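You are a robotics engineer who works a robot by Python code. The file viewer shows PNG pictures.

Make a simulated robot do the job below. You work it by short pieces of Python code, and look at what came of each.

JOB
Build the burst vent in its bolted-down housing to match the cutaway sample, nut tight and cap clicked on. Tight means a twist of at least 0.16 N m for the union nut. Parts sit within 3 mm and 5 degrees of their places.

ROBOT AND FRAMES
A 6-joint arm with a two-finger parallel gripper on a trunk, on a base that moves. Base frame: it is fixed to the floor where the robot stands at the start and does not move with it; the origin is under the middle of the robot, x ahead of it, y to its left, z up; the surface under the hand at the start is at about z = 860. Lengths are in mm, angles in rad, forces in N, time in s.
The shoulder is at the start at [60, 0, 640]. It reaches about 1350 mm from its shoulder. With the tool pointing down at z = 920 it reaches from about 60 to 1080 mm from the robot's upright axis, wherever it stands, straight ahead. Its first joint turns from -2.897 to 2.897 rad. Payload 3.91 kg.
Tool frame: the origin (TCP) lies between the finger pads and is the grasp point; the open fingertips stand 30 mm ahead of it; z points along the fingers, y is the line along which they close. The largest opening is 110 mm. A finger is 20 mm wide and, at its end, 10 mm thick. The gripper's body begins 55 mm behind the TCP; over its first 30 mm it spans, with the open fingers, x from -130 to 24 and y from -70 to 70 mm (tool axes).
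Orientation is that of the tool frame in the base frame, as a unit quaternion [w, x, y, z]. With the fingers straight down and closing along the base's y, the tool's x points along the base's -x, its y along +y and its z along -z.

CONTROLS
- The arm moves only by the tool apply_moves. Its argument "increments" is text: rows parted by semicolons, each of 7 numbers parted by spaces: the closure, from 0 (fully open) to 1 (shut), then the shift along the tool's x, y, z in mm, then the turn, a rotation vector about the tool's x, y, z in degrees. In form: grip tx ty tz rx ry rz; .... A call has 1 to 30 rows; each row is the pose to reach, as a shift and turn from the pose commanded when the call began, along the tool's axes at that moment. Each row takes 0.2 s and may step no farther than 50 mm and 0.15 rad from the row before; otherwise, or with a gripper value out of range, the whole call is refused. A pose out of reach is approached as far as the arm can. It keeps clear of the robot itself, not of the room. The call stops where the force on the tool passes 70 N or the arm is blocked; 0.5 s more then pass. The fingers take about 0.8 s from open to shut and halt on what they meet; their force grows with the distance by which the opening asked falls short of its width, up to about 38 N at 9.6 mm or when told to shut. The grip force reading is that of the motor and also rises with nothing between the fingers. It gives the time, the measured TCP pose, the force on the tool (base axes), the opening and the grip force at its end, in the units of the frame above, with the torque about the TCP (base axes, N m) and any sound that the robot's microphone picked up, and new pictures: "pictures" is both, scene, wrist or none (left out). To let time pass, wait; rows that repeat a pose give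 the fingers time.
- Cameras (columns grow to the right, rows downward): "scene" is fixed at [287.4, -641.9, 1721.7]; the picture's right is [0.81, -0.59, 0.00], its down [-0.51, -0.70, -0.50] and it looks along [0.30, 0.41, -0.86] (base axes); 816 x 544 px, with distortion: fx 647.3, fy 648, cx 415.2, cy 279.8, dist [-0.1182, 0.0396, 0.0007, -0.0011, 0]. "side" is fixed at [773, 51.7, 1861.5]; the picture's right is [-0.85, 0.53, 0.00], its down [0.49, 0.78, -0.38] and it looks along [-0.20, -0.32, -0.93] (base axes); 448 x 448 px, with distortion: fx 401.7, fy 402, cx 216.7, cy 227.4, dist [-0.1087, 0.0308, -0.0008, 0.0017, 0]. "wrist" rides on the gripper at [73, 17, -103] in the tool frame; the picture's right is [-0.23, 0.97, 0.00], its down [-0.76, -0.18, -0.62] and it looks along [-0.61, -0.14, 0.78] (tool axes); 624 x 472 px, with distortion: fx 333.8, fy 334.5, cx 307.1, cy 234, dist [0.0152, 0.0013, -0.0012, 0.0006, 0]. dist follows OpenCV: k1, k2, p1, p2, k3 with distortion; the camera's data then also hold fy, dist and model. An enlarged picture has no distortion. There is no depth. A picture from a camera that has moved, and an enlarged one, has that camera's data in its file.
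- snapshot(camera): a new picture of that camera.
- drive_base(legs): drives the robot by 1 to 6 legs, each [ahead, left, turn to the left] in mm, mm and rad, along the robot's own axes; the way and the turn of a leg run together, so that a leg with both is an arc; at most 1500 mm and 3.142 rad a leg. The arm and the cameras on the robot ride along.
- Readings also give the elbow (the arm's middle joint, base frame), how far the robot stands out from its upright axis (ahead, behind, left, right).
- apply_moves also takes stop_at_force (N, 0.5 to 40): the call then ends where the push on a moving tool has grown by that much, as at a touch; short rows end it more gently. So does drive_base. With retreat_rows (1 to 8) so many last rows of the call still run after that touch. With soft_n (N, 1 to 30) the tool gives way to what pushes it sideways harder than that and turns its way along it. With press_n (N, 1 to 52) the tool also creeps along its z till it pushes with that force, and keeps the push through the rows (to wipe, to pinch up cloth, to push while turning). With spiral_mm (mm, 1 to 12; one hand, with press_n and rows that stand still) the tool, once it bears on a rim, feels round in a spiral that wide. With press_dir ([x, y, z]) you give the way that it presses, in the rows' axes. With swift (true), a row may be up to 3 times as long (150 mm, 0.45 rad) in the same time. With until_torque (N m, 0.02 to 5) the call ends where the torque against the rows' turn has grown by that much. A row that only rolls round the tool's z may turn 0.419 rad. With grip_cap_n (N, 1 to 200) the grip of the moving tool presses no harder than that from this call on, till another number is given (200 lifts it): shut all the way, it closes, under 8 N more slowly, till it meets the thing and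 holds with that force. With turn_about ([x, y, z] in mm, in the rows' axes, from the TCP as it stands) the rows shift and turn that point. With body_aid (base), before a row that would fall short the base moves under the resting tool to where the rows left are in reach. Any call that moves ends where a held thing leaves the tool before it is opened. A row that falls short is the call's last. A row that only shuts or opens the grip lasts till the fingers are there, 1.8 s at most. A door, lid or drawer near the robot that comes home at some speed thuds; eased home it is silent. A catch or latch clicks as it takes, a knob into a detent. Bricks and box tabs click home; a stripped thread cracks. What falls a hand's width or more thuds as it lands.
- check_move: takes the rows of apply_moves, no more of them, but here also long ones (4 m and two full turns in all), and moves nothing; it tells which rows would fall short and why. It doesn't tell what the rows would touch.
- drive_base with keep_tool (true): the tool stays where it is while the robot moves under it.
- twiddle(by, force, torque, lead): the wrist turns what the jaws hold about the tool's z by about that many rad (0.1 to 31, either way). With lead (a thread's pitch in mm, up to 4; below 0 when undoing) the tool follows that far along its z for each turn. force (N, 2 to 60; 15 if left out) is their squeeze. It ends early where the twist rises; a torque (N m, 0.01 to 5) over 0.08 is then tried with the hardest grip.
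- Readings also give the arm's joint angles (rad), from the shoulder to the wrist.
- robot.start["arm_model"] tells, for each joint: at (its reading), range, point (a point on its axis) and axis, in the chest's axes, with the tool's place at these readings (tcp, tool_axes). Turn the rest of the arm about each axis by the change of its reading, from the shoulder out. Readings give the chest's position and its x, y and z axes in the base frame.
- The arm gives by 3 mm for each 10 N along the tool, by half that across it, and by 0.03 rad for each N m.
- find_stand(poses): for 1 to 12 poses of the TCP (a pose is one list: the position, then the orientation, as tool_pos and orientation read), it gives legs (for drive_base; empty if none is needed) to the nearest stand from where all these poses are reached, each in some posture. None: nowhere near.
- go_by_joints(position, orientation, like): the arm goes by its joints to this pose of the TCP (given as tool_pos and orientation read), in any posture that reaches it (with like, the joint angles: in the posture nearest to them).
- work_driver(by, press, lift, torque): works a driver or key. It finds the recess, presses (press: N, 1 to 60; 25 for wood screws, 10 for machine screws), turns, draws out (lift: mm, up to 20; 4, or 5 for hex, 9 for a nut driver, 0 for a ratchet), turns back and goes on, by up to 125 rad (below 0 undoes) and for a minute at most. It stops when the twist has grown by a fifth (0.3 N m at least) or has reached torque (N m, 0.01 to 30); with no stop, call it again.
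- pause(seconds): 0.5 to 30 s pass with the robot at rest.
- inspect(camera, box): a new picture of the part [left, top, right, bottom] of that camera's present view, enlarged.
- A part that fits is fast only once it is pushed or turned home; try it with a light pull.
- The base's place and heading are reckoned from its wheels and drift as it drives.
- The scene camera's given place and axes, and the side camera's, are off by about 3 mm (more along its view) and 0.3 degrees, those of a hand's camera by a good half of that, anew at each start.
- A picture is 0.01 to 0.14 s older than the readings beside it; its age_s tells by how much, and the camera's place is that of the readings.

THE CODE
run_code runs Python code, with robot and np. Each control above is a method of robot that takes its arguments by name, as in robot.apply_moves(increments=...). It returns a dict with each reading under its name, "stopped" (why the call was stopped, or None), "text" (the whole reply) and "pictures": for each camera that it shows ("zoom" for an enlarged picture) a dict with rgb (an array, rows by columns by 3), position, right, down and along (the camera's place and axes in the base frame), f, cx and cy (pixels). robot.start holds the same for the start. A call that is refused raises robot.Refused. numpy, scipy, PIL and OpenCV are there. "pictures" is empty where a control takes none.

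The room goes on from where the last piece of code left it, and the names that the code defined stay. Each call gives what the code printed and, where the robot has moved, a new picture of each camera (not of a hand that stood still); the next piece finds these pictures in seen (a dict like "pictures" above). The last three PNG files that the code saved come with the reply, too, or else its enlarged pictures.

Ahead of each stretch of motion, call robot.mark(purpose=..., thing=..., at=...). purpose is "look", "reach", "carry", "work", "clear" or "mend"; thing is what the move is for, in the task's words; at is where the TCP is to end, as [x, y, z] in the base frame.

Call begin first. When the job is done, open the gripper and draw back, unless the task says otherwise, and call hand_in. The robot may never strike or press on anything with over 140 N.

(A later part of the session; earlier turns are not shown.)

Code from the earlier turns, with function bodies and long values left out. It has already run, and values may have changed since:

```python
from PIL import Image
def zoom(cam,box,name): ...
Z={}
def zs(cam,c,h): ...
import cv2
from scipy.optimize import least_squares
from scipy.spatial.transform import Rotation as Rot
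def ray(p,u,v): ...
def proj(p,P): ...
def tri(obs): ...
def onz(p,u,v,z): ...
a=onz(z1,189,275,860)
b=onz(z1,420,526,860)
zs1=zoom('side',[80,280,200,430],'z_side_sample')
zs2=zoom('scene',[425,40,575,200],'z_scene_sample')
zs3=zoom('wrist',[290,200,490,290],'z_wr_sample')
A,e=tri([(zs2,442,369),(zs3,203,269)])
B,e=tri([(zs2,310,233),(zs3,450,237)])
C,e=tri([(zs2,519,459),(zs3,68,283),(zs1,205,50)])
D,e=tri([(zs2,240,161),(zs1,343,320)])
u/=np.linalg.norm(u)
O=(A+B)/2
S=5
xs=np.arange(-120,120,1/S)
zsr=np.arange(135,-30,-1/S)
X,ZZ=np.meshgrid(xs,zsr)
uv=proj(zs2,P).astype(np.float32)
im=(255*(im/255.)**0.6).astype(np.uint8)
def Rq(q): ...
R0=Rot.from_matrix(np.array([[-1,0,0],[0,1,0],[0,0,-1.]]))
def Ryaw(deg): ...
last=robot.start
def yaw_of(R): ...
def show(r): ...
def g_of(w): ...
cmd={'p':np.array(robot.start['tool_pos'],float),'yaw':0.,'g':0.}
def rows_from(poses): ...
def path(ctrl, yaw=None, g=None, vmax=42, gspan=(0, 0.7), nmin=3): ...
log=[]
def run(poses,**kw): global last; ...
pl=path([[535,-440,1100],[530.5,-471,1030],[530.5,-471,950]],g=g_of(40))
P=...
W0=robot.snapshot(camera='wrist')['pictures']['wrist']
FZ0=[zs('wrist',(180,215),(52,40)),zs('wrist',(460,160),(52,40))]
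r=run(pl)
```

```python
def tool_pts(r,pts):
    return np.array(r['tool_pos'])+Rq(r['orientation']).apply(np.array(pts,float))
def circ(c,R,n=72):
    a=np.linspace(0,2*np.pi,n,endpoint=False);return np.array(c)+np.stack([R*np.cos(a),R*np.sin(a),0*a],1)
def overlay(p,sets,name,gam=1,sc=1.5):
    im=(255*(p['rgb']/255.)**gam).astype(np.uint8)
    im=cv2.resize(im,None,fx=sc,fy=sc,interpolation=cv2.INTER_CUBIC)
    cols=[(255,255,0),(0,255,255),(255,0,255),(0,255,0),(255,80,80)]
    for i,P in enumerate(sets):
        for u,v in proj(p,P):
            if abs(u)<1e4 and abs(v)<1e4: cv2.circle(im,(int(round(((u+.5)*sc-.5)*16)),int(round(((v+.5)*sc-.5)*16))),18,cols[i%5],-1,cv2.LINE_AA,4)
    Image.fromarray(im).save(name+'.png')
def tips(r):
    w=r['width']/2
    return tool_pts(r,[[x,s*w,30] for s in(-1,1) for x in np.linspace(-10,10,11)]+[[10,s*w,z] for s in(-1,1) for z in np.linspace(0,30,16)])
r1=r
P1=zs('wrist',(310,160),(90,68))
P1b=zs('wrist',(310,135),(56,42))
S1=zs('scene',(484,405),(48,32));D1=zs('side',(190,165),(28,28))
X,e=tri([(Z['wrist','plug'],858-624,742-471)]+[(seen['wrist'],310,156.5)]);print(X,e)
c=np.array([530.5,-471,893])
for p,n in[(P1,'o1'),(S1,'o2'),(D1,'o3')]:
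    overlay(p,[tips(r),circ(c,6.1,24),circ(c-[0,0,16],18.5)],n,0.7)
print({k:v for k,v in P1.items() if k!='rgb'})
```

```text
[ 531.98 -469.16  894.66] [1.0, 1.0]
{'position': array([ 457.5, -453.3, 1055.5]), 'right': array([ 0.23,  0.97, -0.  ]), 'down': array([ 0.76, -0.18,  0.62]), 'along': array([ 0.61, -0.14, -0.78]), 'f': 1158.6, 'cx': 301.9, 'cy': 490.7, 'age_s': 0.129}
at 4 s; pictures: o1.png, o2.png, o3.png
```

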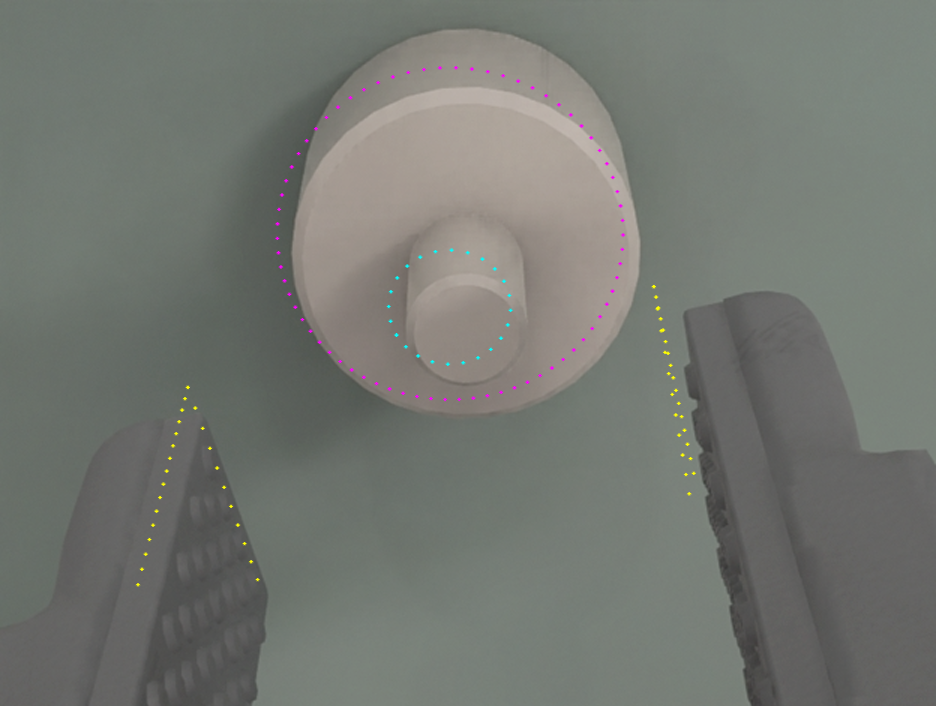

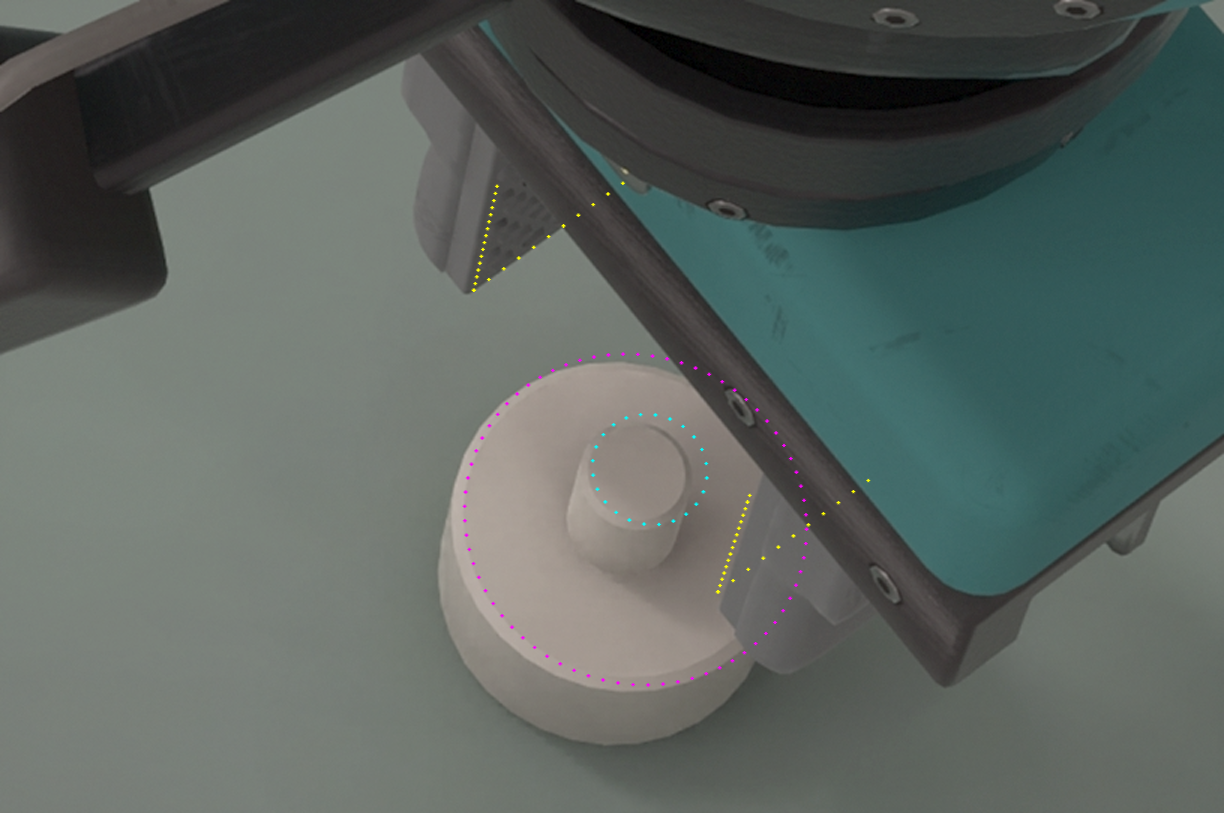

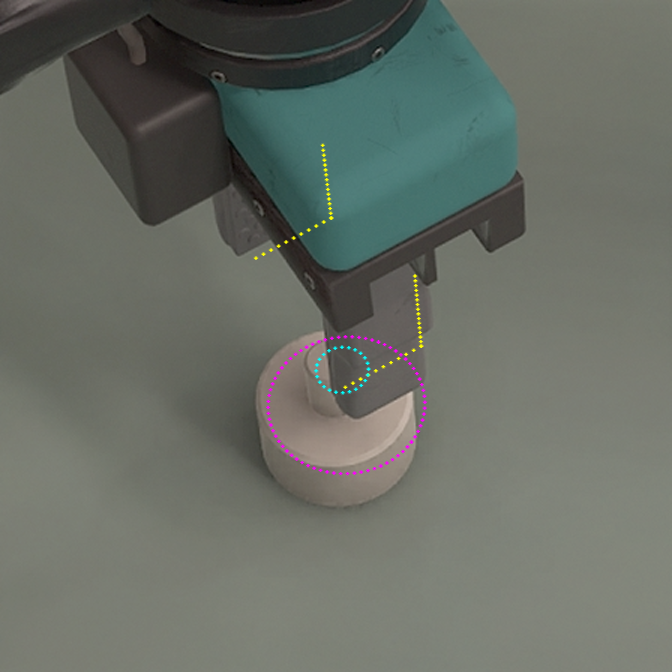

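```python
from scipy.ndimage import map_coordinates, gaussian_filter
def feat(rgb,kind):
    f=gaussian_filter(rgb.astype(float),(1,1,0));R,G,B=f[...,0],f[...,1],f[...,2];s=R+G+B+1e-3
    if kind in('plug','house'): return (R-G)/s, -0.003
    if kind=='blue': return (B-G)/s, 0.07
    if kind=='cap': return (R-G)/s, 0.2
    if kind=='nut': return -G,-55
def sil(p,kind,c3):
    F,th=feat(p['rgb'],kind);m=(F>th).astype(np.uint8)
    m=cv2.morphologyEx(m,cv2.MORPH_OPEN,np.ones((5,5)))
    cs,_=cv2.findContours(m,cv2.RETR_EXTERNAL,cv2.CHAIN_APPROX_NONE)
    uv=proj(p,c3)[0]
    c=max(cs,key=lambda c:cv2.pointPolygonTest(c,(float(uv[0]),float(uv[1])),True))[:,0].astype(float)
    cs_=gaussian_filter(c,(4,0),mode='wrap');t=np.roll(cs_,-2,0)-np.roll(cs_,2,0);t/=np.linalg.norm(t,axis=1)[:,None]+1e-9
    n=np.stack([t[:,1],-t[:,0]],1);idx=np.linspace(0,len(c)-1,90).astype(int)
    return edge_refine(p,cs_[idx],n[idx],4)[0]
def edge_refine(p,pts,n,k,sig=0.9):
    f=gaussian_filter(p['rgb'].astype(float),(sig,sig,0));s=np.arange(-k,k+.01,.25)
    Q=pts[:,None]+s[None,:,None]*n[:,None]
    V=np.stack([map_coordinates(f[...,c],[Q[...,1],Q[...,0]],order=3,mode='nearest') for c in range(3)],-1)
    g=np.linalg.norm(np.gradient(V,axis=1),axis=2)*4;j=g.argmax(1)
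    return pts+s[j][:,None]*n,g.max(1)
def rays(p,uv):
    uv=np.atleast_2d(uv)
    d=np.outer((uv[:,0]-p['cx'])/p['f'],p['right'])+np.outer((uv[:,1]-p['cy'])/p['f'],p['down'])+p['along']
    return np.array(p['position']),d/np.linalg.norm(d,axis=1)[:,None]
def cylres(p,uv,xy,z0,z1,R):
    o,d=rays(p,uv);m=d[:,:2]/d[:,2:];a=o[:2]-o[2]*m-xy
    z=np.clip(-(a*m).sum(1)/(m*m).sum(1),z0,z1)
    return np.linalg.norm(a+z[:,None]*m,axis=1)-R
def corr(p,c,r=None):
    q=dict(p);t=np.array(c[:3]);w=np.radians(c[3:])
    if r is not None:
        R=Rq(r['orientation']);t=R.apply(t);w=R.apply(w)
    M=Rot.from_rotvec(w);q['position']=p['position']+t
    for k in('right','down','along'):q[k]=M.apply(p[k])
    return q
init={'plug':(530.5,-471,18.5,1,21),'blue':(702.6,-298.4,24,1,8),'cap':(872.6,-367.5,27,6.5,15),'house':(585.5,-90.6,40,1,7),'nut':(668.9,56.8,29.8,1,25)}
OBS=[]
for (cam,k),p in Z.items():
    OBS.append([cam,k,p,robot.start])
OBS.append(['wrist','plug',P1b,r1])
tiles=[]
for o in OBS:
    cam,k,p,_=o;uv=sil(p,k,[*init[k][:2],856+init[k][4]]);o.append(uv)
    im=p['rgb'].copy()
    for u,v in uv: cv2.circle(im,(int(round(u)),int(round(v))),2,(255,255,0),-1)
    tiles.append(cv2.resize(im,(480,360),interpolation=cv2.INTER_AREA))
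Image.fromarray(np.vstack([np.hstack(tiles[i*4:i*4+4]) for i in range(4)])).save('sil.png')
Image.fromarray(cv2.resize((255*(P1['rgb']/255.)**.7).astype(np.uint8),None,fx=2,fy=2,interpolation=cv2.INTER_CUBIC)).save('p1.png')
```

```text
at 4 s; pictures: sil.png, p1.png
```

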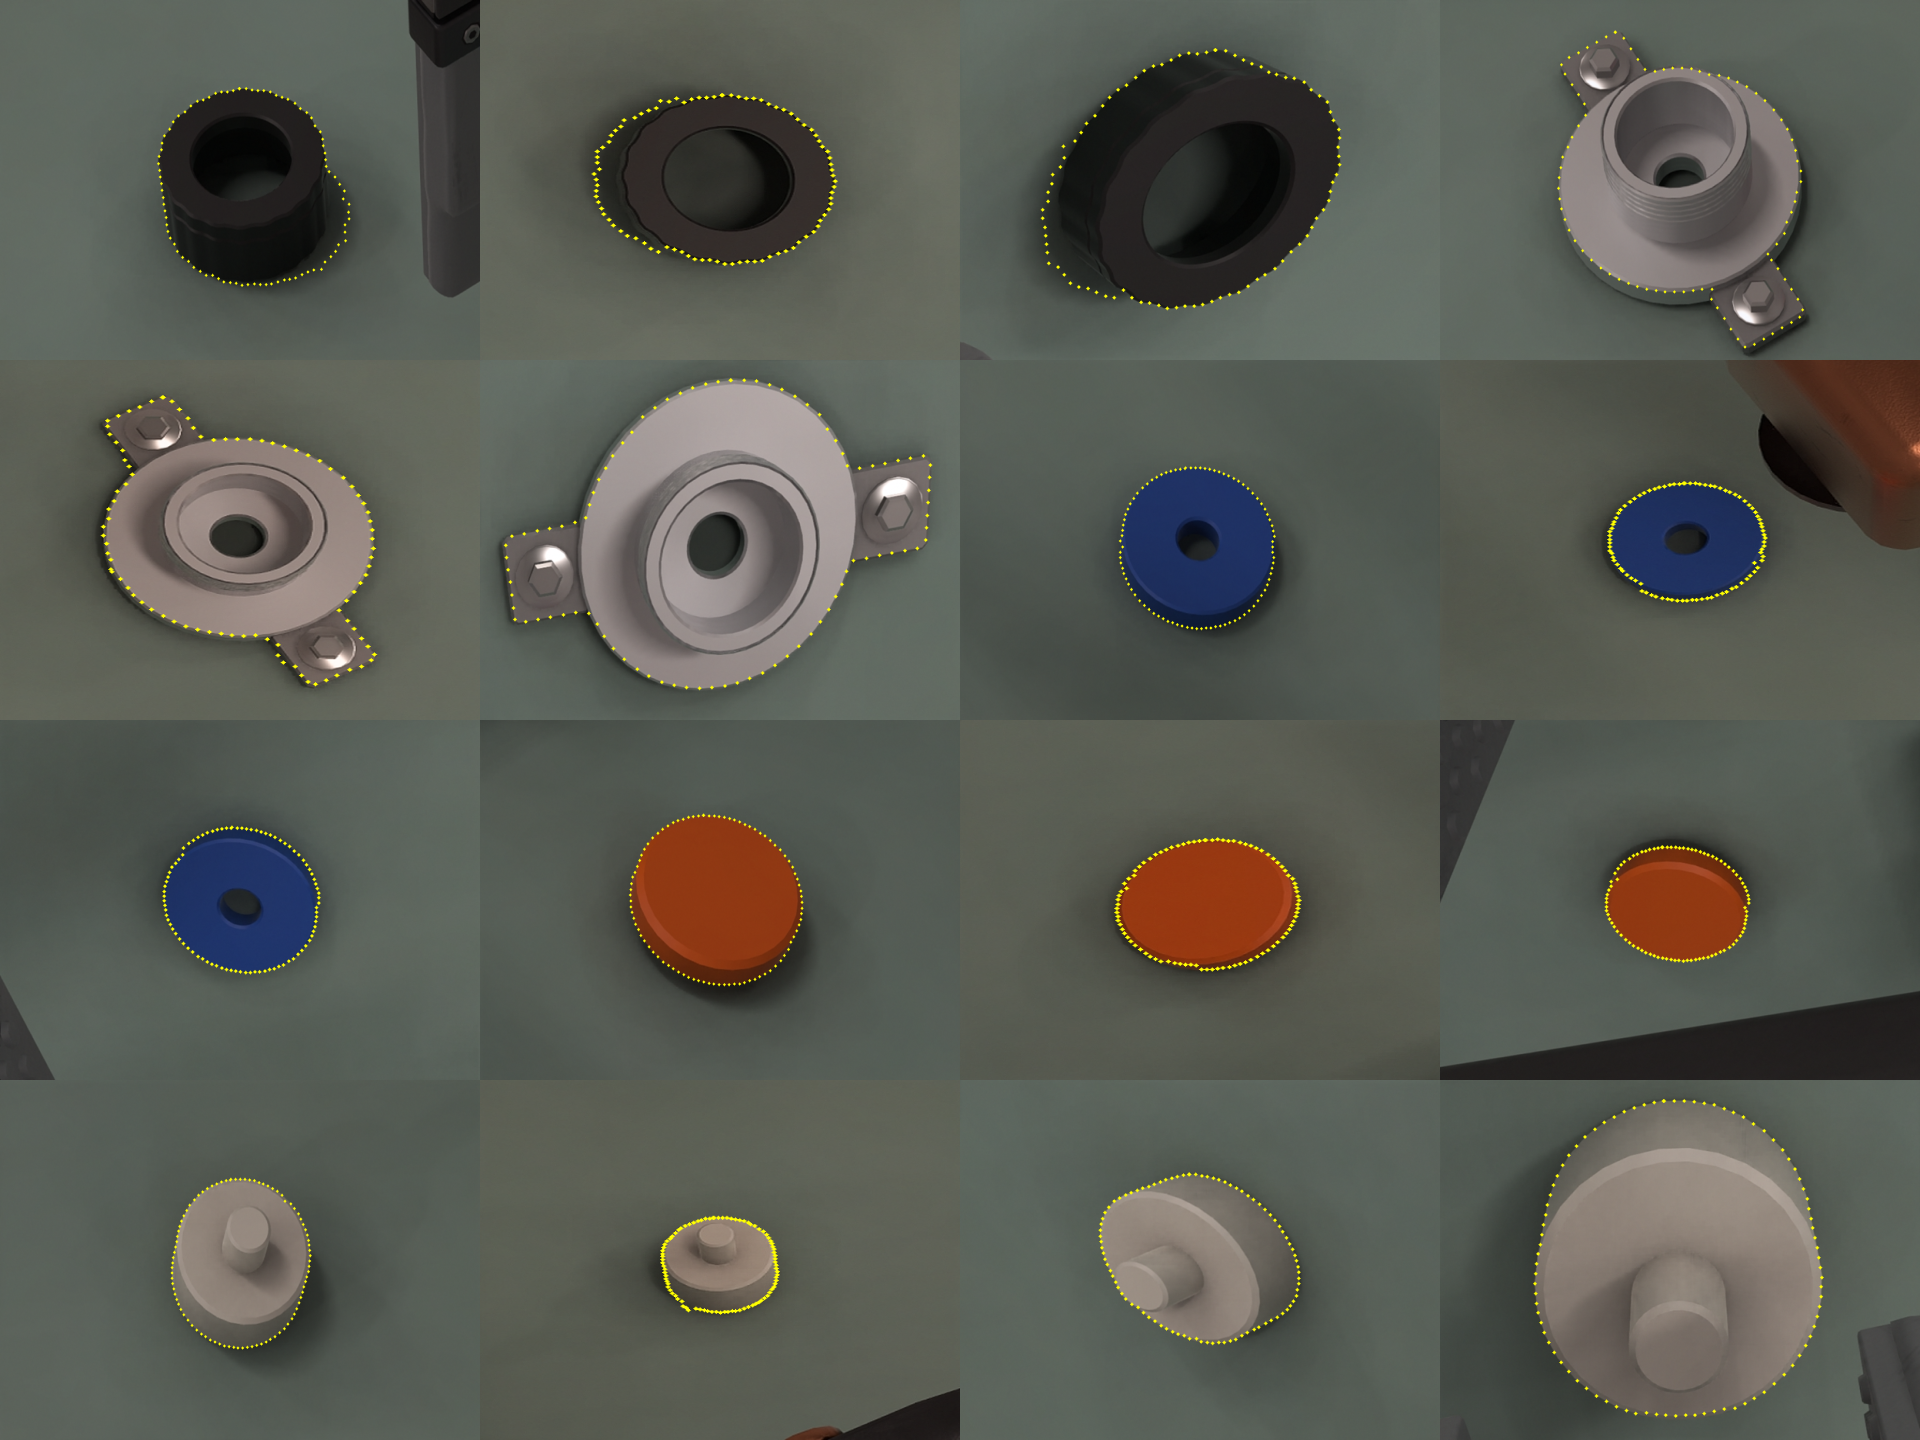

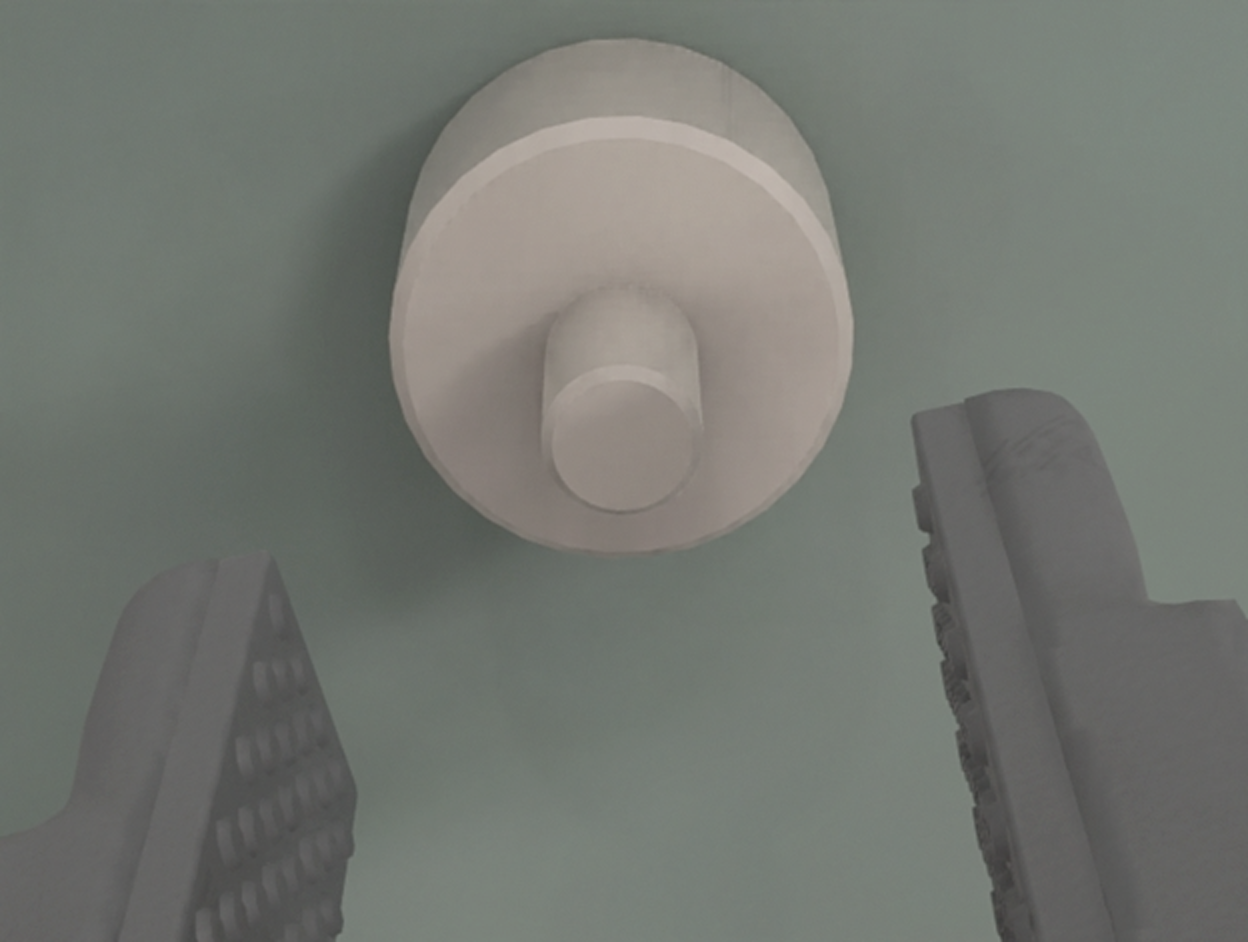

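```python
def un(u,v,s): return ((u+.5)/s-.5,(v+.5)/s-.5)
FING=[('wrist',FZ0[0],robot.start,1,-1,(352,71)),('wrist',FZ0[0],robot.start,-1,-1,(454,266)),
('wrist',FZ0[1],robot.start,1,1,(167,81)),('wrist',FZ0[1],robot.start,-1,1,(165,316)),
('wrist',P1,r1,1,-1,un(270,549,2)),('wrist',P1,r1,-1,-1,un(358,793,2)),('wrist',P1,r1,1,1,un(911,413,2)),
('scene',S1,r1,1,1,un(468,294,1.5)),('scene',S1,r1,1,-1,un(719,608,1.5)),('side',D1,r1,-1,-1,un(241,257,1.5))]
PR={'scene':([0]*6,[3,3,4,.3,.3,.3]),'side':([0]*6,[3,3,5,.3,.3,.3]),'wrist':([0]*6,[2,2,2,.2,.2,.2]),
'zt':([856],[5]),'fing':([9.7,.7,30],[.5,.5,.3]),
'plug':([530.5,-471,18.5,1,21],[9,9,.3,.3,.5]),'blue':([702.6,-298.4,24,1,8],[9,9,.3,.3,.5]),
'cap':([872.6,-367.5,27,6.5,15],[9,9,.3,.7,2]),'house':([585.5,-90.6,39.5,7.4,7.6],[9,9,.7,.3,.3]),'nut':([668.9,56.8,29.8,1,25],[9,9,1,.5,.5])}
POSES=[robot.start,r1]
def BA(verbose=True):
    pr=dict(PR)
    for i,r in enumerate(POSES): pr['pose%d'%i]=([0]*6,[.2,.2,.2,.04,.04,.04])
    keys=list(pr);x0=np.concatenate([pr[k][0] for k in keys]).astype(float);sg=np.concatenate([pr[k][1] for k in keys])
    sl={};i=0
    for k in keys: sl[k]=slice(i,i+len(pr[k][0]));i+=len(pr[k][0])
    pid=lambda r:[i for i,q in enumerate(POSES) if q is r][0]
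    def cam_(x,cam,p,r,pose=True):
        if cam=='wrist': return corr(p,x[sl['wrist']]+(x[sl['pose%d'%pid(r)]] if pose else 0),r)
        return corr(p,x[sl[cam]])
    def res(x,det=False):
        out=[(x-x0)/sg];zt=x[sl['zt']][0]
        for cam,k,p,r,uv in OBS:
            o=x[sl[k]];e=cylres(cam_(x,cam,p,r),uv,o[:2],zt+o[3],zt+o[4],o[2])
            s=.5 if k in('nut','house') else .25
            if det: print(cam,k,'med %.2f mad %.2f'%(np.median(e),np.median(abs(e))))
            out.append(np.sign(e)*np.sqrt(np.log1p((e/s)**2))*0.5)
        f=x[sl['fing']]
        for cam,p,r,sx,sy,uv in FING:
            X=tool_pts(r,[sx*f[0],sy*(r['width']/2+f[1]),f[2]]);q=cam_(x,cam,p,r,False)
            e=(proj(q,X)[0]-uv)/q['f']*((X-q['position'])@q['along'])
            if det: print('fing',cam,e)
            out.append(e/(.2 if cam=='wrist' else .5))
        return np.concatenate(out)
    xs=x0.copy()
    if 'SOL' in globals():
        for k in keys:
            if k in SOL: xs[sl[k]]=SOL[k]
    s=least_squares(res,xs,x_scale=sg)
    sd=np.sqrt(np.diag(np.linalg.inv(s.jac.T@s.jac)))
    if verbose: res(s.x,True)
    for k in keys: print(k,s.x[sl[k]],'+-',sd[sl[k]])
    return {k:s.x[sl[k]] for k in keys}
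SOL=BA()
```

```text
scene nut med 0.28 mad 0.38
side nut med 0.22 mad 0.54
wrist nut med 0.01 mad 0.35
scene house med 0.42 mad 0.53
side house med 0.21 mad 0.55
wrist house med 0.16 mad 0.61
scene blue med 0.01 mad 0.03
side blue med 0.02 mad 0.09
wrist blue med -0.02 mad 0.03
scene cap med -0.02 mad 0.04
side cap med 0.02 mad 0.05
wrist cap med -0.01 mad 0.06
scene plug med 0.02 mad 0.02
side plug med -0.04 mad 0.06
wrist plug med -0.02 mad 0.04
wrist plug med 0.05 mad 0.07
fing wrist [-0.01  0.22]
fing wrist [-0.06  0.02]
fing wrist [0.13 0.23]
fing wrist [0.16 0.42]
fing wrist [ 0.08 -0.26]
fing wrist [-0.05 -0.52]
fing wrist [-0.22 -0.14]
fing scene [-0.26  0.2 ]
fing scene [-0.13 -0.04]
fing side [-0.65 -0.3 ]
scene [-1.36 -2.21  6.59  0.09 -0.06  0.02] +- [1.3  1.05 1.67 0.07 0.09 0.07]
side [-0.88 -1.61  0.98  0.16  0.08 -0.13] +- [1.62 1.85 1.52 0.11 0.1  0.07]
wrist [ 2.61 -0.83 -1.4   0.16  0.04 -0.11] +- [0.31 0.22 0.51 0.06 0.08 0.07]
zt [859.91] +- [0.62]
fing [ 9.61  0.84 30.09] +- [0.08 0.14 0.3 ]
plug [ 529.28 -470.77   18.46    1.33   20.35] +- [0.27 0.21 0.05 0.23 0.27]
blue [ 700.86 -297.92   23.95    0.78    8.14] +- [0.42 0.3  0.07 0.22 0.27]
cap [ 870.57 -367.34   26.89    7.81   15.89] +- [0.56 0.46 0.07 0.34 0.39]
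house [583.66 -90.82  39.51   7.31   7.64] +- [0.53 0.44 0.12 0.28 0.28]
nut [667.25  56.38  29.81   0.6   25.03] +- [0.71 0.62 0.15 0.4  0.38]
pose0 [-0.11 -0.11 -0.08  0.03 -0.02 -0.02] +- [0.19 0.19 0.19 0.04 0.04 0.04]
pose1 [ 0.09  0.06  0.09 -0.01  0.02 -0.  ] +- [0.18 0.17 0.19 0.04 0.04 0.04]
at 4 s; pictures: none, as the robot has not moved
```

```python
def sync(): cmd['p']=np.array(last['tool_pos'],float)
sync()
robot.mark(purpose='reach',thing='white plug',at=[529.3,-470.8,914.5])
pl=path([[529.3,-470.8,914.5]],g=g_of(28),vmax=16)
pl.append((pl[-1][0],0,1.0))
r=run(pl,grip_cap_n=30)
r2=r
def wc(p,r=None): return corr(p,SOL['wrist'],r or last)
P2=zs('wrist',(310,185),(70,53))
c=np.r_[SOL['plug'][:2],860]
overlay(wc(P2),[tips(r),circ(c+[0,0,37],6.1,24),circ(c+[0,0,20.35],18.46)],'o1',.7)
```

```text
t 5.9 pos [ 530.7 -469.8  914.8] ypr [0.   0.34 0.11] F [1.5 0.5 0.4] T [-0.04, 0.0, 0.01] w 10.8 gf 18.1 stop None j [ 0.79  0.13  0.    1.71  0.    1.3  -0.79]
cmd {'p': array([ 529.3, -470.8,  914.5]), 'yaw': 0, 'g': 1.0}
at 6 s; pictures: scene, wrist, side, o1.png
```

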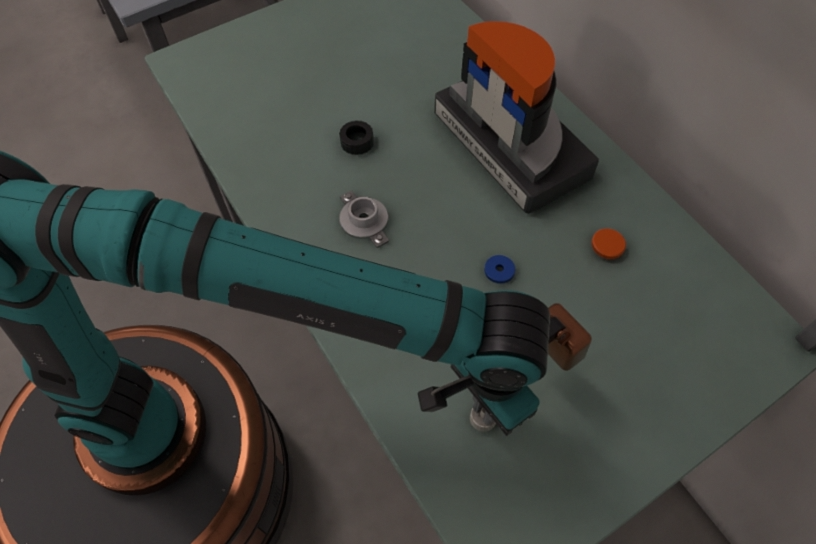

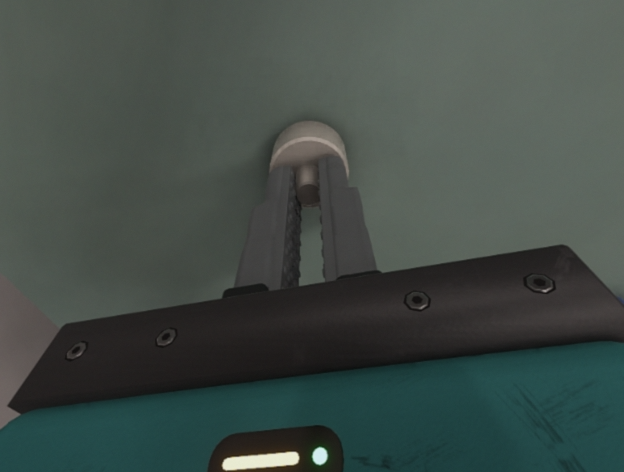

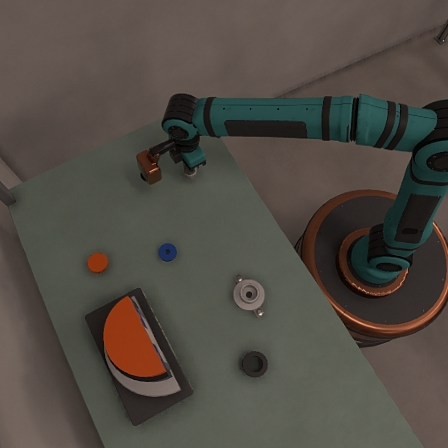

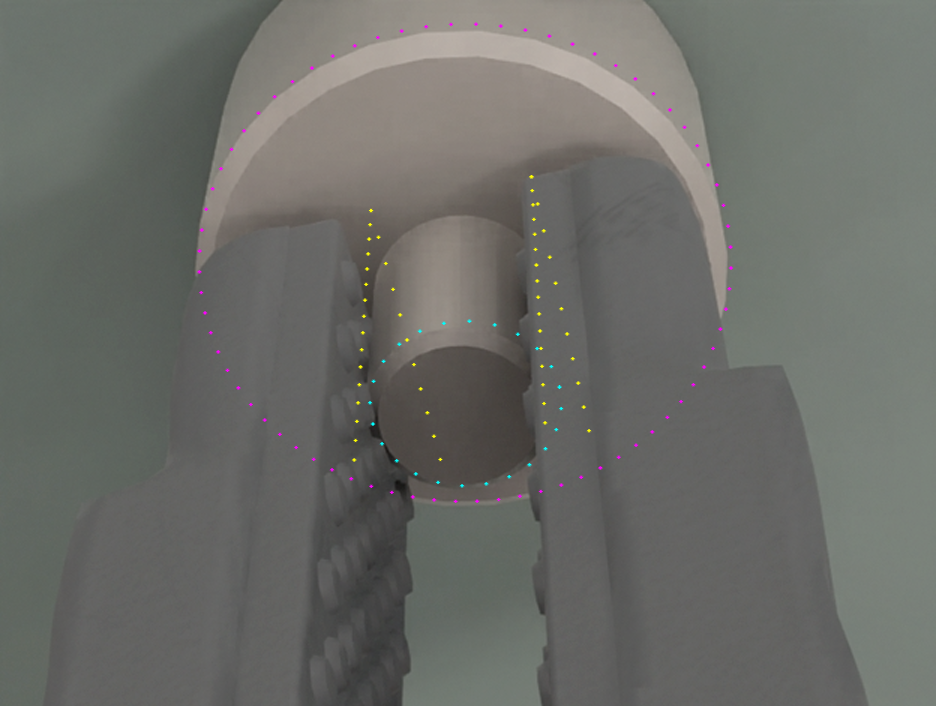

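```python
robot.mark(purpose='carry',thing='white plug',at=[584.7,-90.3,923])
cmd['p']=np.array([530.2,-470.2,914.7])
pl=path([[530,-470,1020],[584.7,-90.3,1050],[584.7,-90.3,957]])
r=r3=run(pl)
P3=zs('wrist',(310,150),(84,63));S3=zs('scene',(364,205),(48,32));D3=zs('side',(249,292),(28,28))
h=np.r_[SOL['house'][:2],860]
pc=tool_pts(r,Rq(r2['orientation']).inv().apply(c-r2['tool_pos']));print(pc)
for p,n in[(wc(P3),'o1'),(corr(S3,SOL['scene']),'o2'),(corr(D3,SOL['side']),'o3')]:
    overlay(p,[tips(r),circ(pc+[0,0,1.3],18.46),circ(pc+[0,0,20.35],18.46),circ(h+[0,0,29.4],24),circ(h+[0,0,7.4],39.5)],n,.7)
```

```text
t 9.7 pos [585.7 -89.3 957.1] ypr [0.   0.34 0.11] F [ 0.3 -0.8 -0.9] T [0.01, -0.01, -0.02] w 10.3 gf 27.3 stop None j [ 0.17 -0.1   0.    1.89  0.    1.36 -0.17]
cmd {'p': array([584.7, -90.3, 957. ]), 'yaw': np.float64(0.0), 'g': np.float64(1.0)}
[584.28 -90.27 902.3 ]
at 10 s; pictures: scene, wrist, side, o1.png, o2.png, o3.png
```

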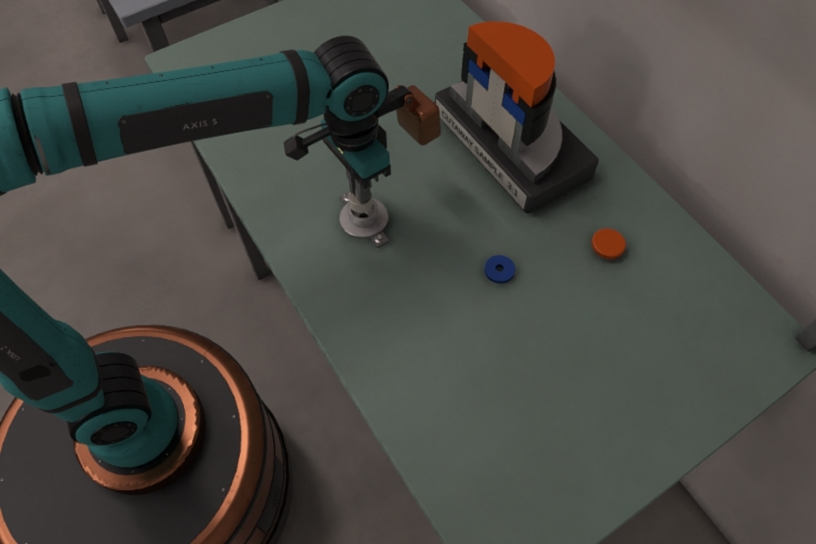

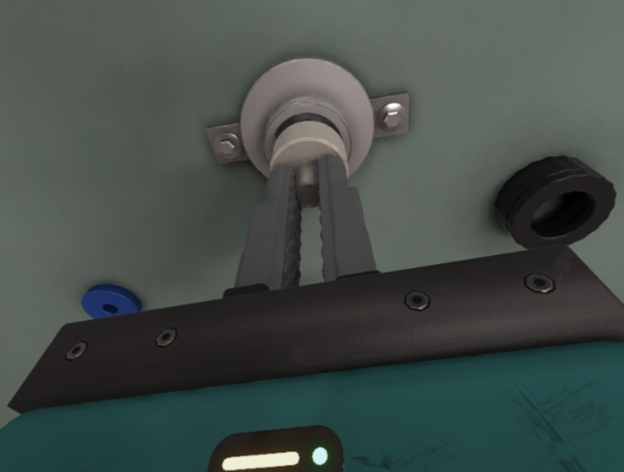

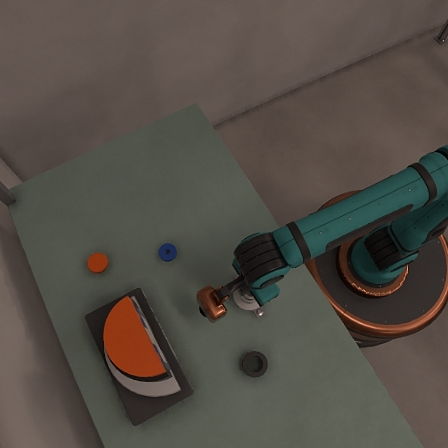

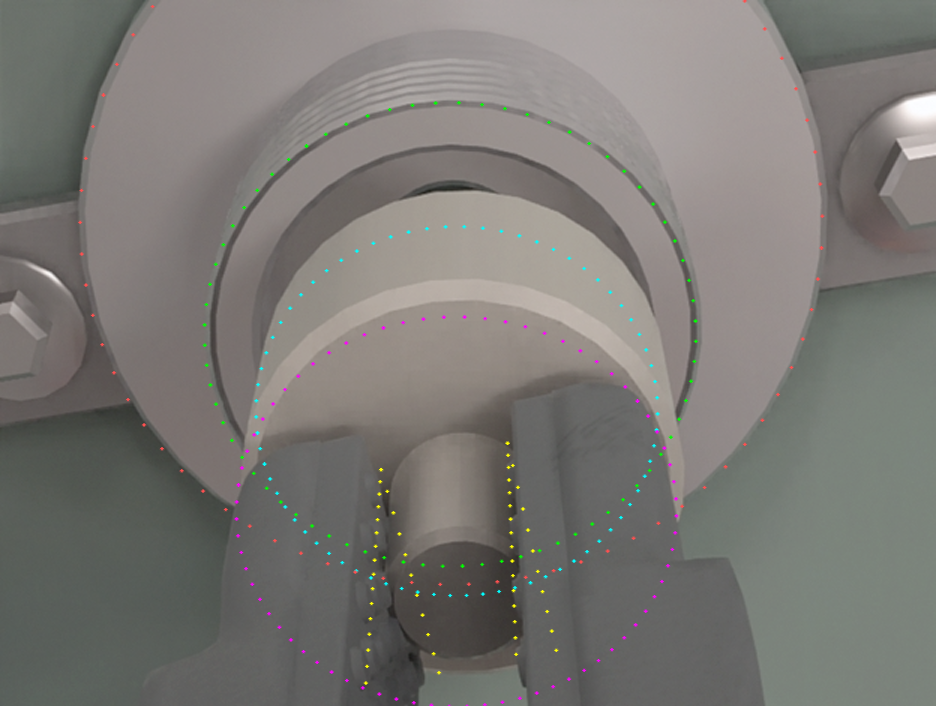

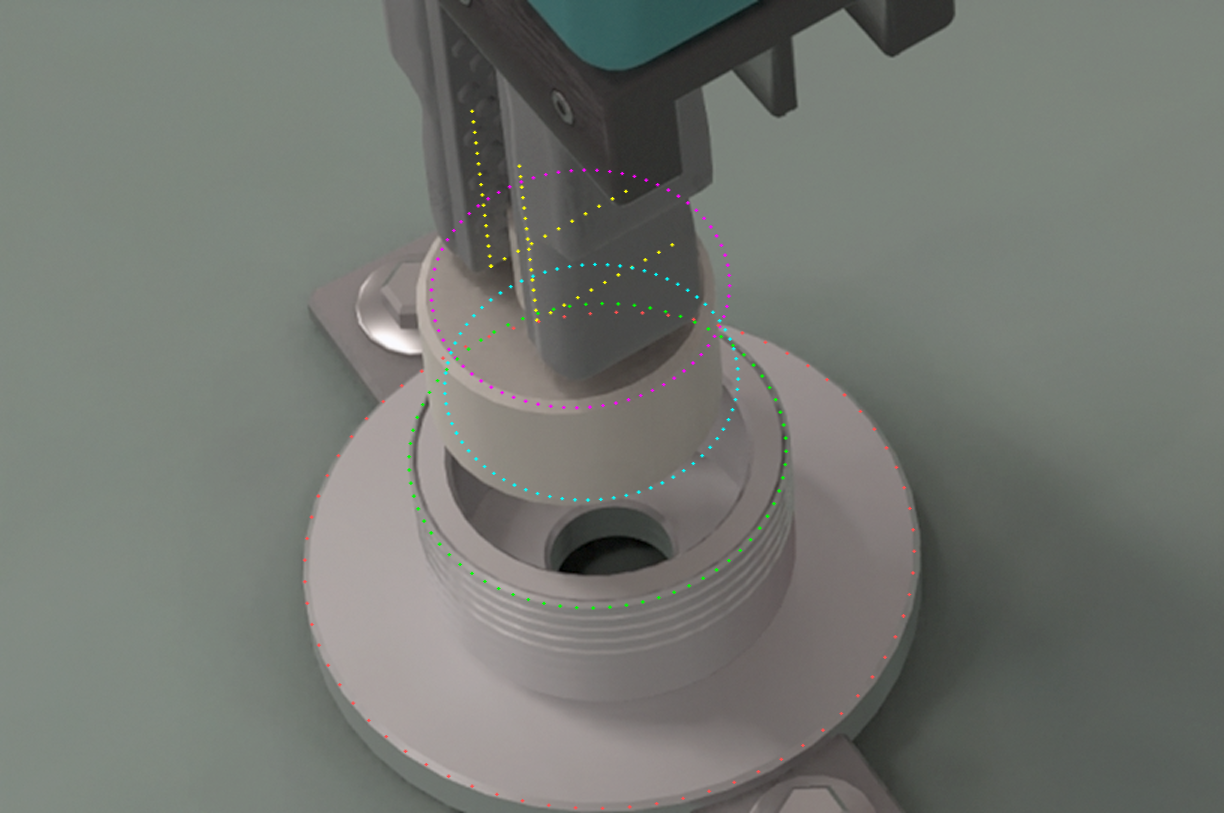

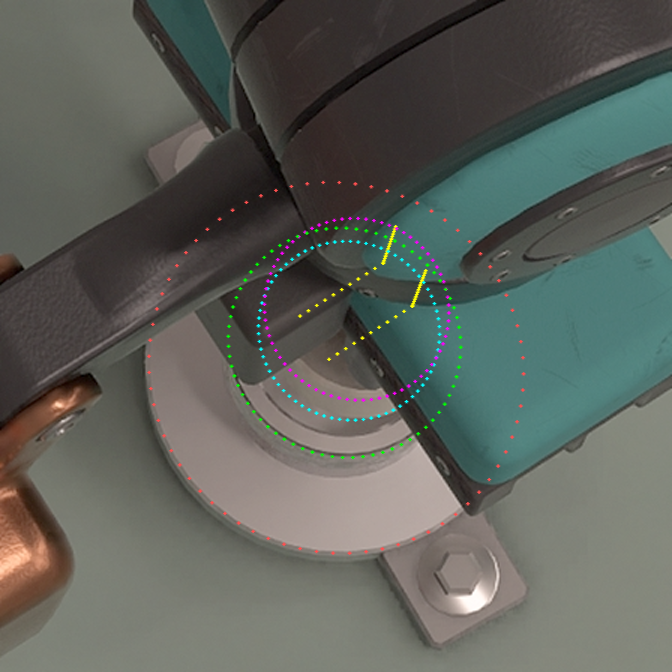

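```python
s=robot.snapshot(camera='wrist');print(s['text']);print(s.keys())
p0=robot.start['pictures']['wrist']
def camM(p): return np.stack([p['right'],p['down'],p['along']],1)
for nm,p,rr in[('start',p0,robot.start),('W0',W0,robot.start),('Zpl',Z['wrist','plug'],robot.start),('P1',P1,r1),('P1b',P1b,r1),('P2',P2,r2),('P3',P3,r3),('seen',seen['wrist'],r3),('now',s['pictures']['wrist'],r3)]:
    R=Rq(rr['orientation'])
    print(nm,p['position'],R.inv().apply(p['position']-rr['tool_pos']),np.round(R.inv().apply(p['along']),4).tolist(),np.round(R.inv().apply(p['right']),4).tolist())
```

```text
taken
dict_keys(['stopped', 'text', 'taken', 'pictures'])
start [ 496.8 -152.5 1295.4] [  72.31   17.2  -102.71] [-0.609, -0.14, 0.7807] [-0.228, 0.9736, -0.0032]
W0 [ 496.8 -152.5 1295.4] [  72.31   17.2  -102.71] [-0.609, -0.14, 0.7807] [-0.228, 0.9736, -0.0032]
Zpl [ 496.8 -152.5 1295.4] [  72.31   17.2  -102.71] [-0.609, -0.14, 0.7807] [-0.228, 0.9736, -0.0032]
P1 [ 457.5 -453.3 1055.5] [  72.21   17.59 -103.49] [-0.6097, -0.1416, 0.7799] [-0.2272, 0.9738, -0.0008]
P1b [ 457.5 -453.3 1055.5] [  72.21   17.59 -103.49] [-0.6097, -0.1416, 0.7799] [-0.2272, 0.9738, -0.0008]
P2 [ 459.  -453.7 1018.2] [  72.32   16.31 -102.94] [-0.6088, -0.1431, 0.7803] [-0.2278, 0.9737, 0.0008]
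P3 [ 511.3  -71.7 1059.5] [  75.01   17.8  -101.92] [-0.6078, -0.1433, 0.7811] [-0.228, 0.9736, 0.0012]
seen [ 511.3  -71.7 1059.5] [  75.01   17.8  -101.92] [-0.6078, -0.1433, 0.7811] [-0.228, 0.9736, 0.0012]
now [ 511.3  -71.7 1059.5] [  75.01   17.8  -101.92] [-0.6078, -0.1433, 0.7811] [-0.228, 0.9736, 0.0012]
at 10 s; pictures: none, as the robot has not moved
```

```python
al=np.array([-0.6088,-0.1425,0.7804]);al/=np.linalg.norm(al);ri=np.array([-0.228,0.9737,0]);ri-=al*(ri@al);ri/=np.linalg.norm(ri)
MT=np.stack([ri,np.cross(al,ri),al],1);TC=np.array([72.7,17.0,-102.9])
def pose_cam(p,w):
    R=Rot.from_matrix(camM(p)@MT.T);q=R.as_quat()
    return {'tool_pos':p['position']-R.apply(TC),'orientation':[q[3],q[0],q[1],q[2]],'width':w}
q0=pose_cam(W0,110);q1=pose_cam(P1,39.9);q2=pose_cam(P2,10.3);q3=pose_cam(P3,10.3)
for q in(q0,q1,q2,q3):print(q['tool_pos'],yaw_of(Rq(q['orientation'])))
mp=lambda r:q0 if r is robot.start else q1 if r is r1 else r
for o in OBS:o[3]=mp(o[3])
FING=[(a_,b_,mp(c_),d_,e_,f_) for a_,b_,c_,d_,e_,f_ in FING]
POSES=[q0,q1,q3]
H3=zs('wrist',(308,115),(84,63));N3=zs('wrist',(556,202),(66,50));B3=zs('wrist',(112,300),(52,40))
OBS.append(['wrist','nut',N3,q3,sil(N3,'nut',[667,56,885])])
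def circ_edges(p,pc_,c,R,amin,amax,k=4,n=50,axis=None):
    a=np.radians(np.linspace(amin,amax,n));e=np.stack([np.cos(a),np.sin(a),0*a],1)
    uv=proj(pc_,c+R*e);t=proj(pc_,c+R*np.stack([np.cos(a+.01),np.sin(a+.01),0*a],1))-uv;t/=np.linalg.norm(t,axis=1)[:,None]
    nn=np.stack([t[:,1],-t[:,0]],1);Hh,Ww=p['rgb'].shape[:2]
    ok=(uv[:,0]>k)&(uv[:,0]<Ww-k)&(uv[:,1]>k)&(uv[:,1]<Hh-k)
    return edge_refine(p,uv[ok],nn[ok],k)[0]
OBS.append(['wrist','house',H3,q3,circ_edges(H3,wc(H3,q3),h+[0,0,7.4],39.5,50,285,4,80)])
SOL=BA(False)
h=np.r_[SOL['house'][:2],SOL['zt']];c=np.r_[SOL['plug'][:2],SOL['zt']]
inh=Rq(q2['orientation']).inv().apply(c-q2['tool_pos']);pc=tool_pts(q3,inh);print(inh,pc,h)
for p,n in[(wc(P3,q3),'o1'),(corr(S3,SOL['scene']),'o2')]:
    overlay(p,[tips(q3),circ(pc+[0,0,1.3],18.46),circ(pc+[0,0,20.35],18.46),circ(h+[0,0,29.4],24),circ(h+[0,0,7.4],39.5)],n,.7)
```

```text
[ 569.12 -169.17 1192.18] [-0.    0.21  0.18]
[ 530.1  -470.39  952.55] [ 0.04  0.06 -0.08]
[ 531.08 -470.57  914.84] [0.01 0.35 0.07]
[583.25 -88.59 956.05] [-0.    0.42  0.06]
scene [-0.12 -1.38  6.95  0.06 -0.02  0.06] +- [1.17 0.98 1.53 0.07 0.09 0.05]
side [-0.41 -0.95  1.01  0.18  0.1  -0.09] +- [1.61 1.82 1.33 0.11 0.09 0.05]
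wrist [ 2.02 -0.3  -1.42  0.12  0.04 -0.13] +- [0.29 0.2  0.5  0.06 0.07 0.06]
zt [859.6] +- [0.55]
fing [ 9.66  0.82 30.08] +- [0.08 0.14 0.3 ]
plug [ 529.91 -470.1    18.46    1.41   20.45] +- [0.25 0.21 0.05 0.23 0.27]
blue [ 701.37 -297.12   23.95    0.81    8.17] +- [0.32 0.23 0.07 0.22 0.26]
cap [ 871.18 -366.43   26.9     7.77   15.82] +- [0.42 0.36 0.07 0.32 0.36]
house [584.05 -90.05  39.46   7.33   7.64] +- [0.36 0.26 0.1  0.27 0.27]
nut [667.49  57.19  29.93   0.31  24.88] +- [0.49 0.42 0.14 0.36 0.34]
pose0 [-0.06 -0.14 -0.    0.05  0.   -0.05] +- [0.18 0.18 0.18 0.04 0.04 0.04]
pose1 [ 0.11  0.05  0.1  -0.01  0.02 -0.  ] +- [0.18 0.17 0.19 0.04 0.04 0.04]
pose2 [-0.08  0.05 -0.15 -0.02 -0.03  0.01] +- [0.19 0.18 0.19 0.04 0.04 0.04]
[ 0.83  0.4  55.24] [582.01 -88.13 900.82] [584.05 -90.05 859.6 ]
at 10 s; pictures: o1.png, o2.png
```

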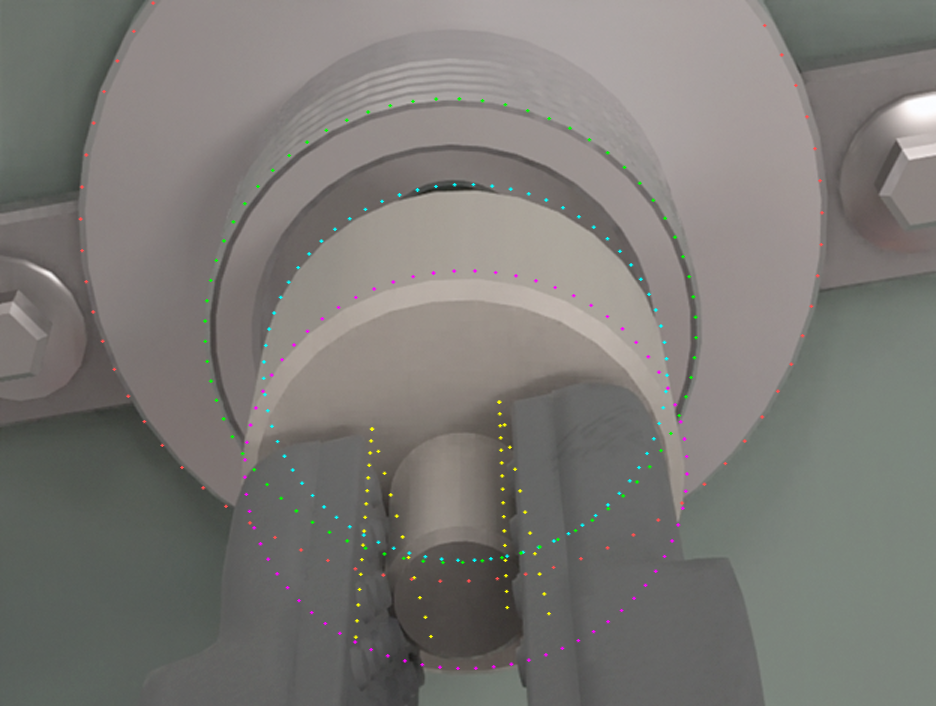

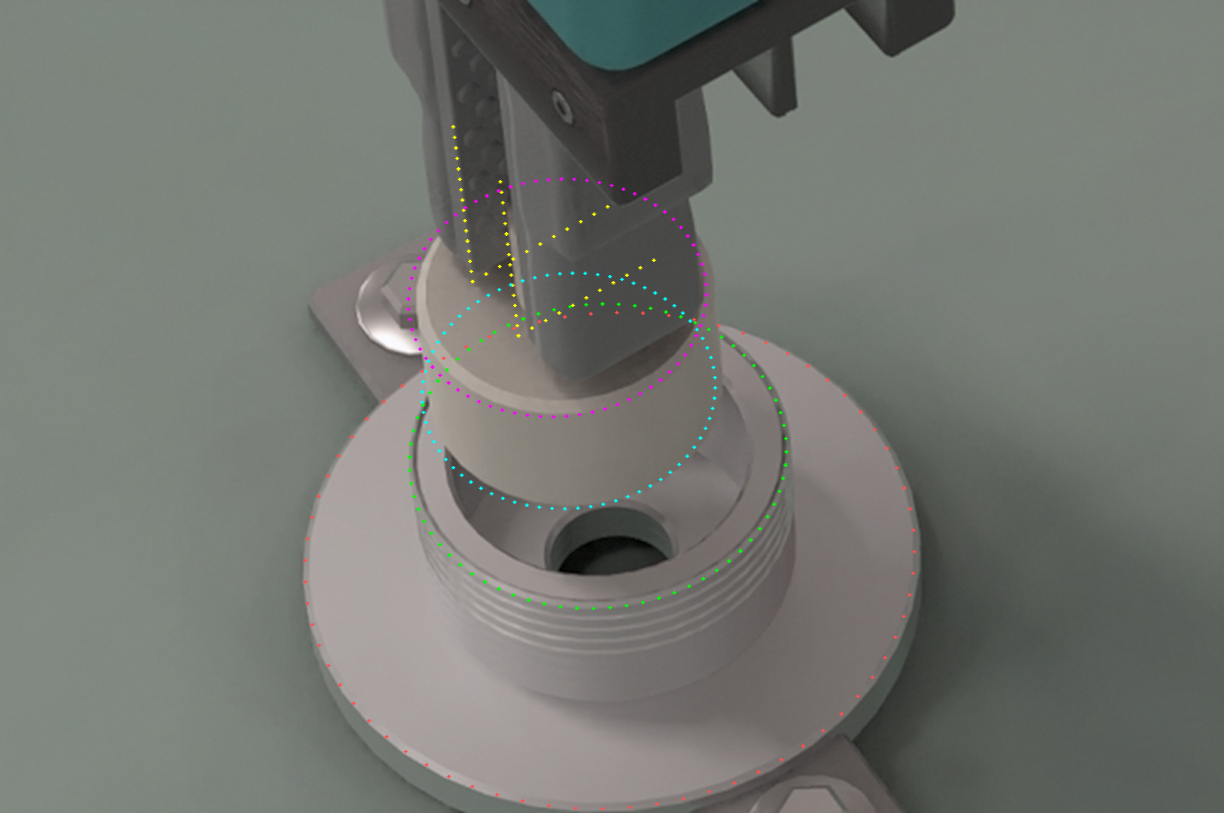

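```python
def fit_circ(views,c0,iters=(9,4,3),sz=5):
    # views: (picture, corrected camera, [(dz,R,amin,amax)], sigma)
    c=np.array(c0,float)
    for k in iters:
        E=[(q,circ_edges(p,q,c+[0,0,dz],R,a0,a1,k),dz,R,s) for p,q,L,s in views for dz,R,a0,a1 in L]
        f=lambda x:np.concatenate([cylres(q,uv,x[:2],x[2]+dz,x[2]+dz,R)/s for q,uv,dz,R,s in E]+[[(x[2]-c0[2])/sz]])
        c=least_squares(f,c,loss='soft_l1').x
    print('fit',c,[round(float(np.median(abs(cylres(q,uv,c[:2],c[2]+dz,c[2]+dz,R)))),2) for q,uv,dz,R,s in E])
    return c
def scc(p): return corr(p,SOL['scene'])
def plugfit(P,q,S,c0):
    return fit_circ([(P,wc(P,q),[(1.4,18.46,100,240),(20.45,18.46,90,250)],.1),(S,scc(S),[(1.4,18.46,165,320),(20.45,18.46,140,280)],.15)],c0)
def rimfit(P,q,S):
    return fit_circ([(P,wc(P,q),[(29.4,24,70,270),(7.4,39.5,60,280)],.1),(S,scc(S),[(29.4,24,150,350),(7.4,39.5,120,380)],.15)],h,(3,2))
pc=plugfit(P3,q3,S3,pc);hh=rimfit(P3,q3,S3)
d=hh-pc;print(d)
r=r4=run(path([cmd['p']+[d[0]*.6,d[1]*.9,-8]],vmax=5))
P4=zs('wrist',(310,140),(84,63));S4=zs('scene',(364,205),(48,32));q4=pose_cam(P4,r['width']);print(q4['tool_pos'])
pc4=plugfit(P4,q4,S4,pc+q4['tool_pos']-q3['tool_pos']);hh=rimfit(P4,q4,S4);print(hh-pc4)
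for p,n in[(wc(P4,q4),'o1'),(scc(S4),'o2')]:
    overlay(p,[tips(q4),circ(pc4+[0,0,1.4],18.46),circ(pc4+[0,0,20.45],18.46),circ(hh+[0,0,29.4],24),circ(hh+[0,0,7.4],39.5)],n,.7)
```

```text
fit [582.55 -88.48 900.9 ] [0.1, 0.03, 0.44, 0.34]
fit [584.6  -89.89 858.57] [0.03, 0.1, 0.24, 0.26]
[  2.05  -1.41 -42.34]
t 10.7 pos [585.1 -91.5 947.8] ypr [0.   0.34 0.11] F [ 0.1  0.7 -1.1] T [0.0, 0.03, -0.01] w 10.3 gf 27.2 stop None j [ 0.17 -0.1   0.    1.9   0.    1.34 -0.17]
cmd {'p': array([585.93, -91.57, 949.  ]), 'yaw': np.float64(0.0), 'g': np.float64(1.0)}
[585.27 -91.27 948.32]
fit [584.67 -91.11 892.72] [0.05, 0.08, 0.57, 0.4]
fit [584.56 -89.85 858.73] [0.13, 0.13, 0.19, 0.36]
[ -0.11   1.26 -33.99]
at 11 s; pictures: scene, wrist, side, o1.png, o2.png
```

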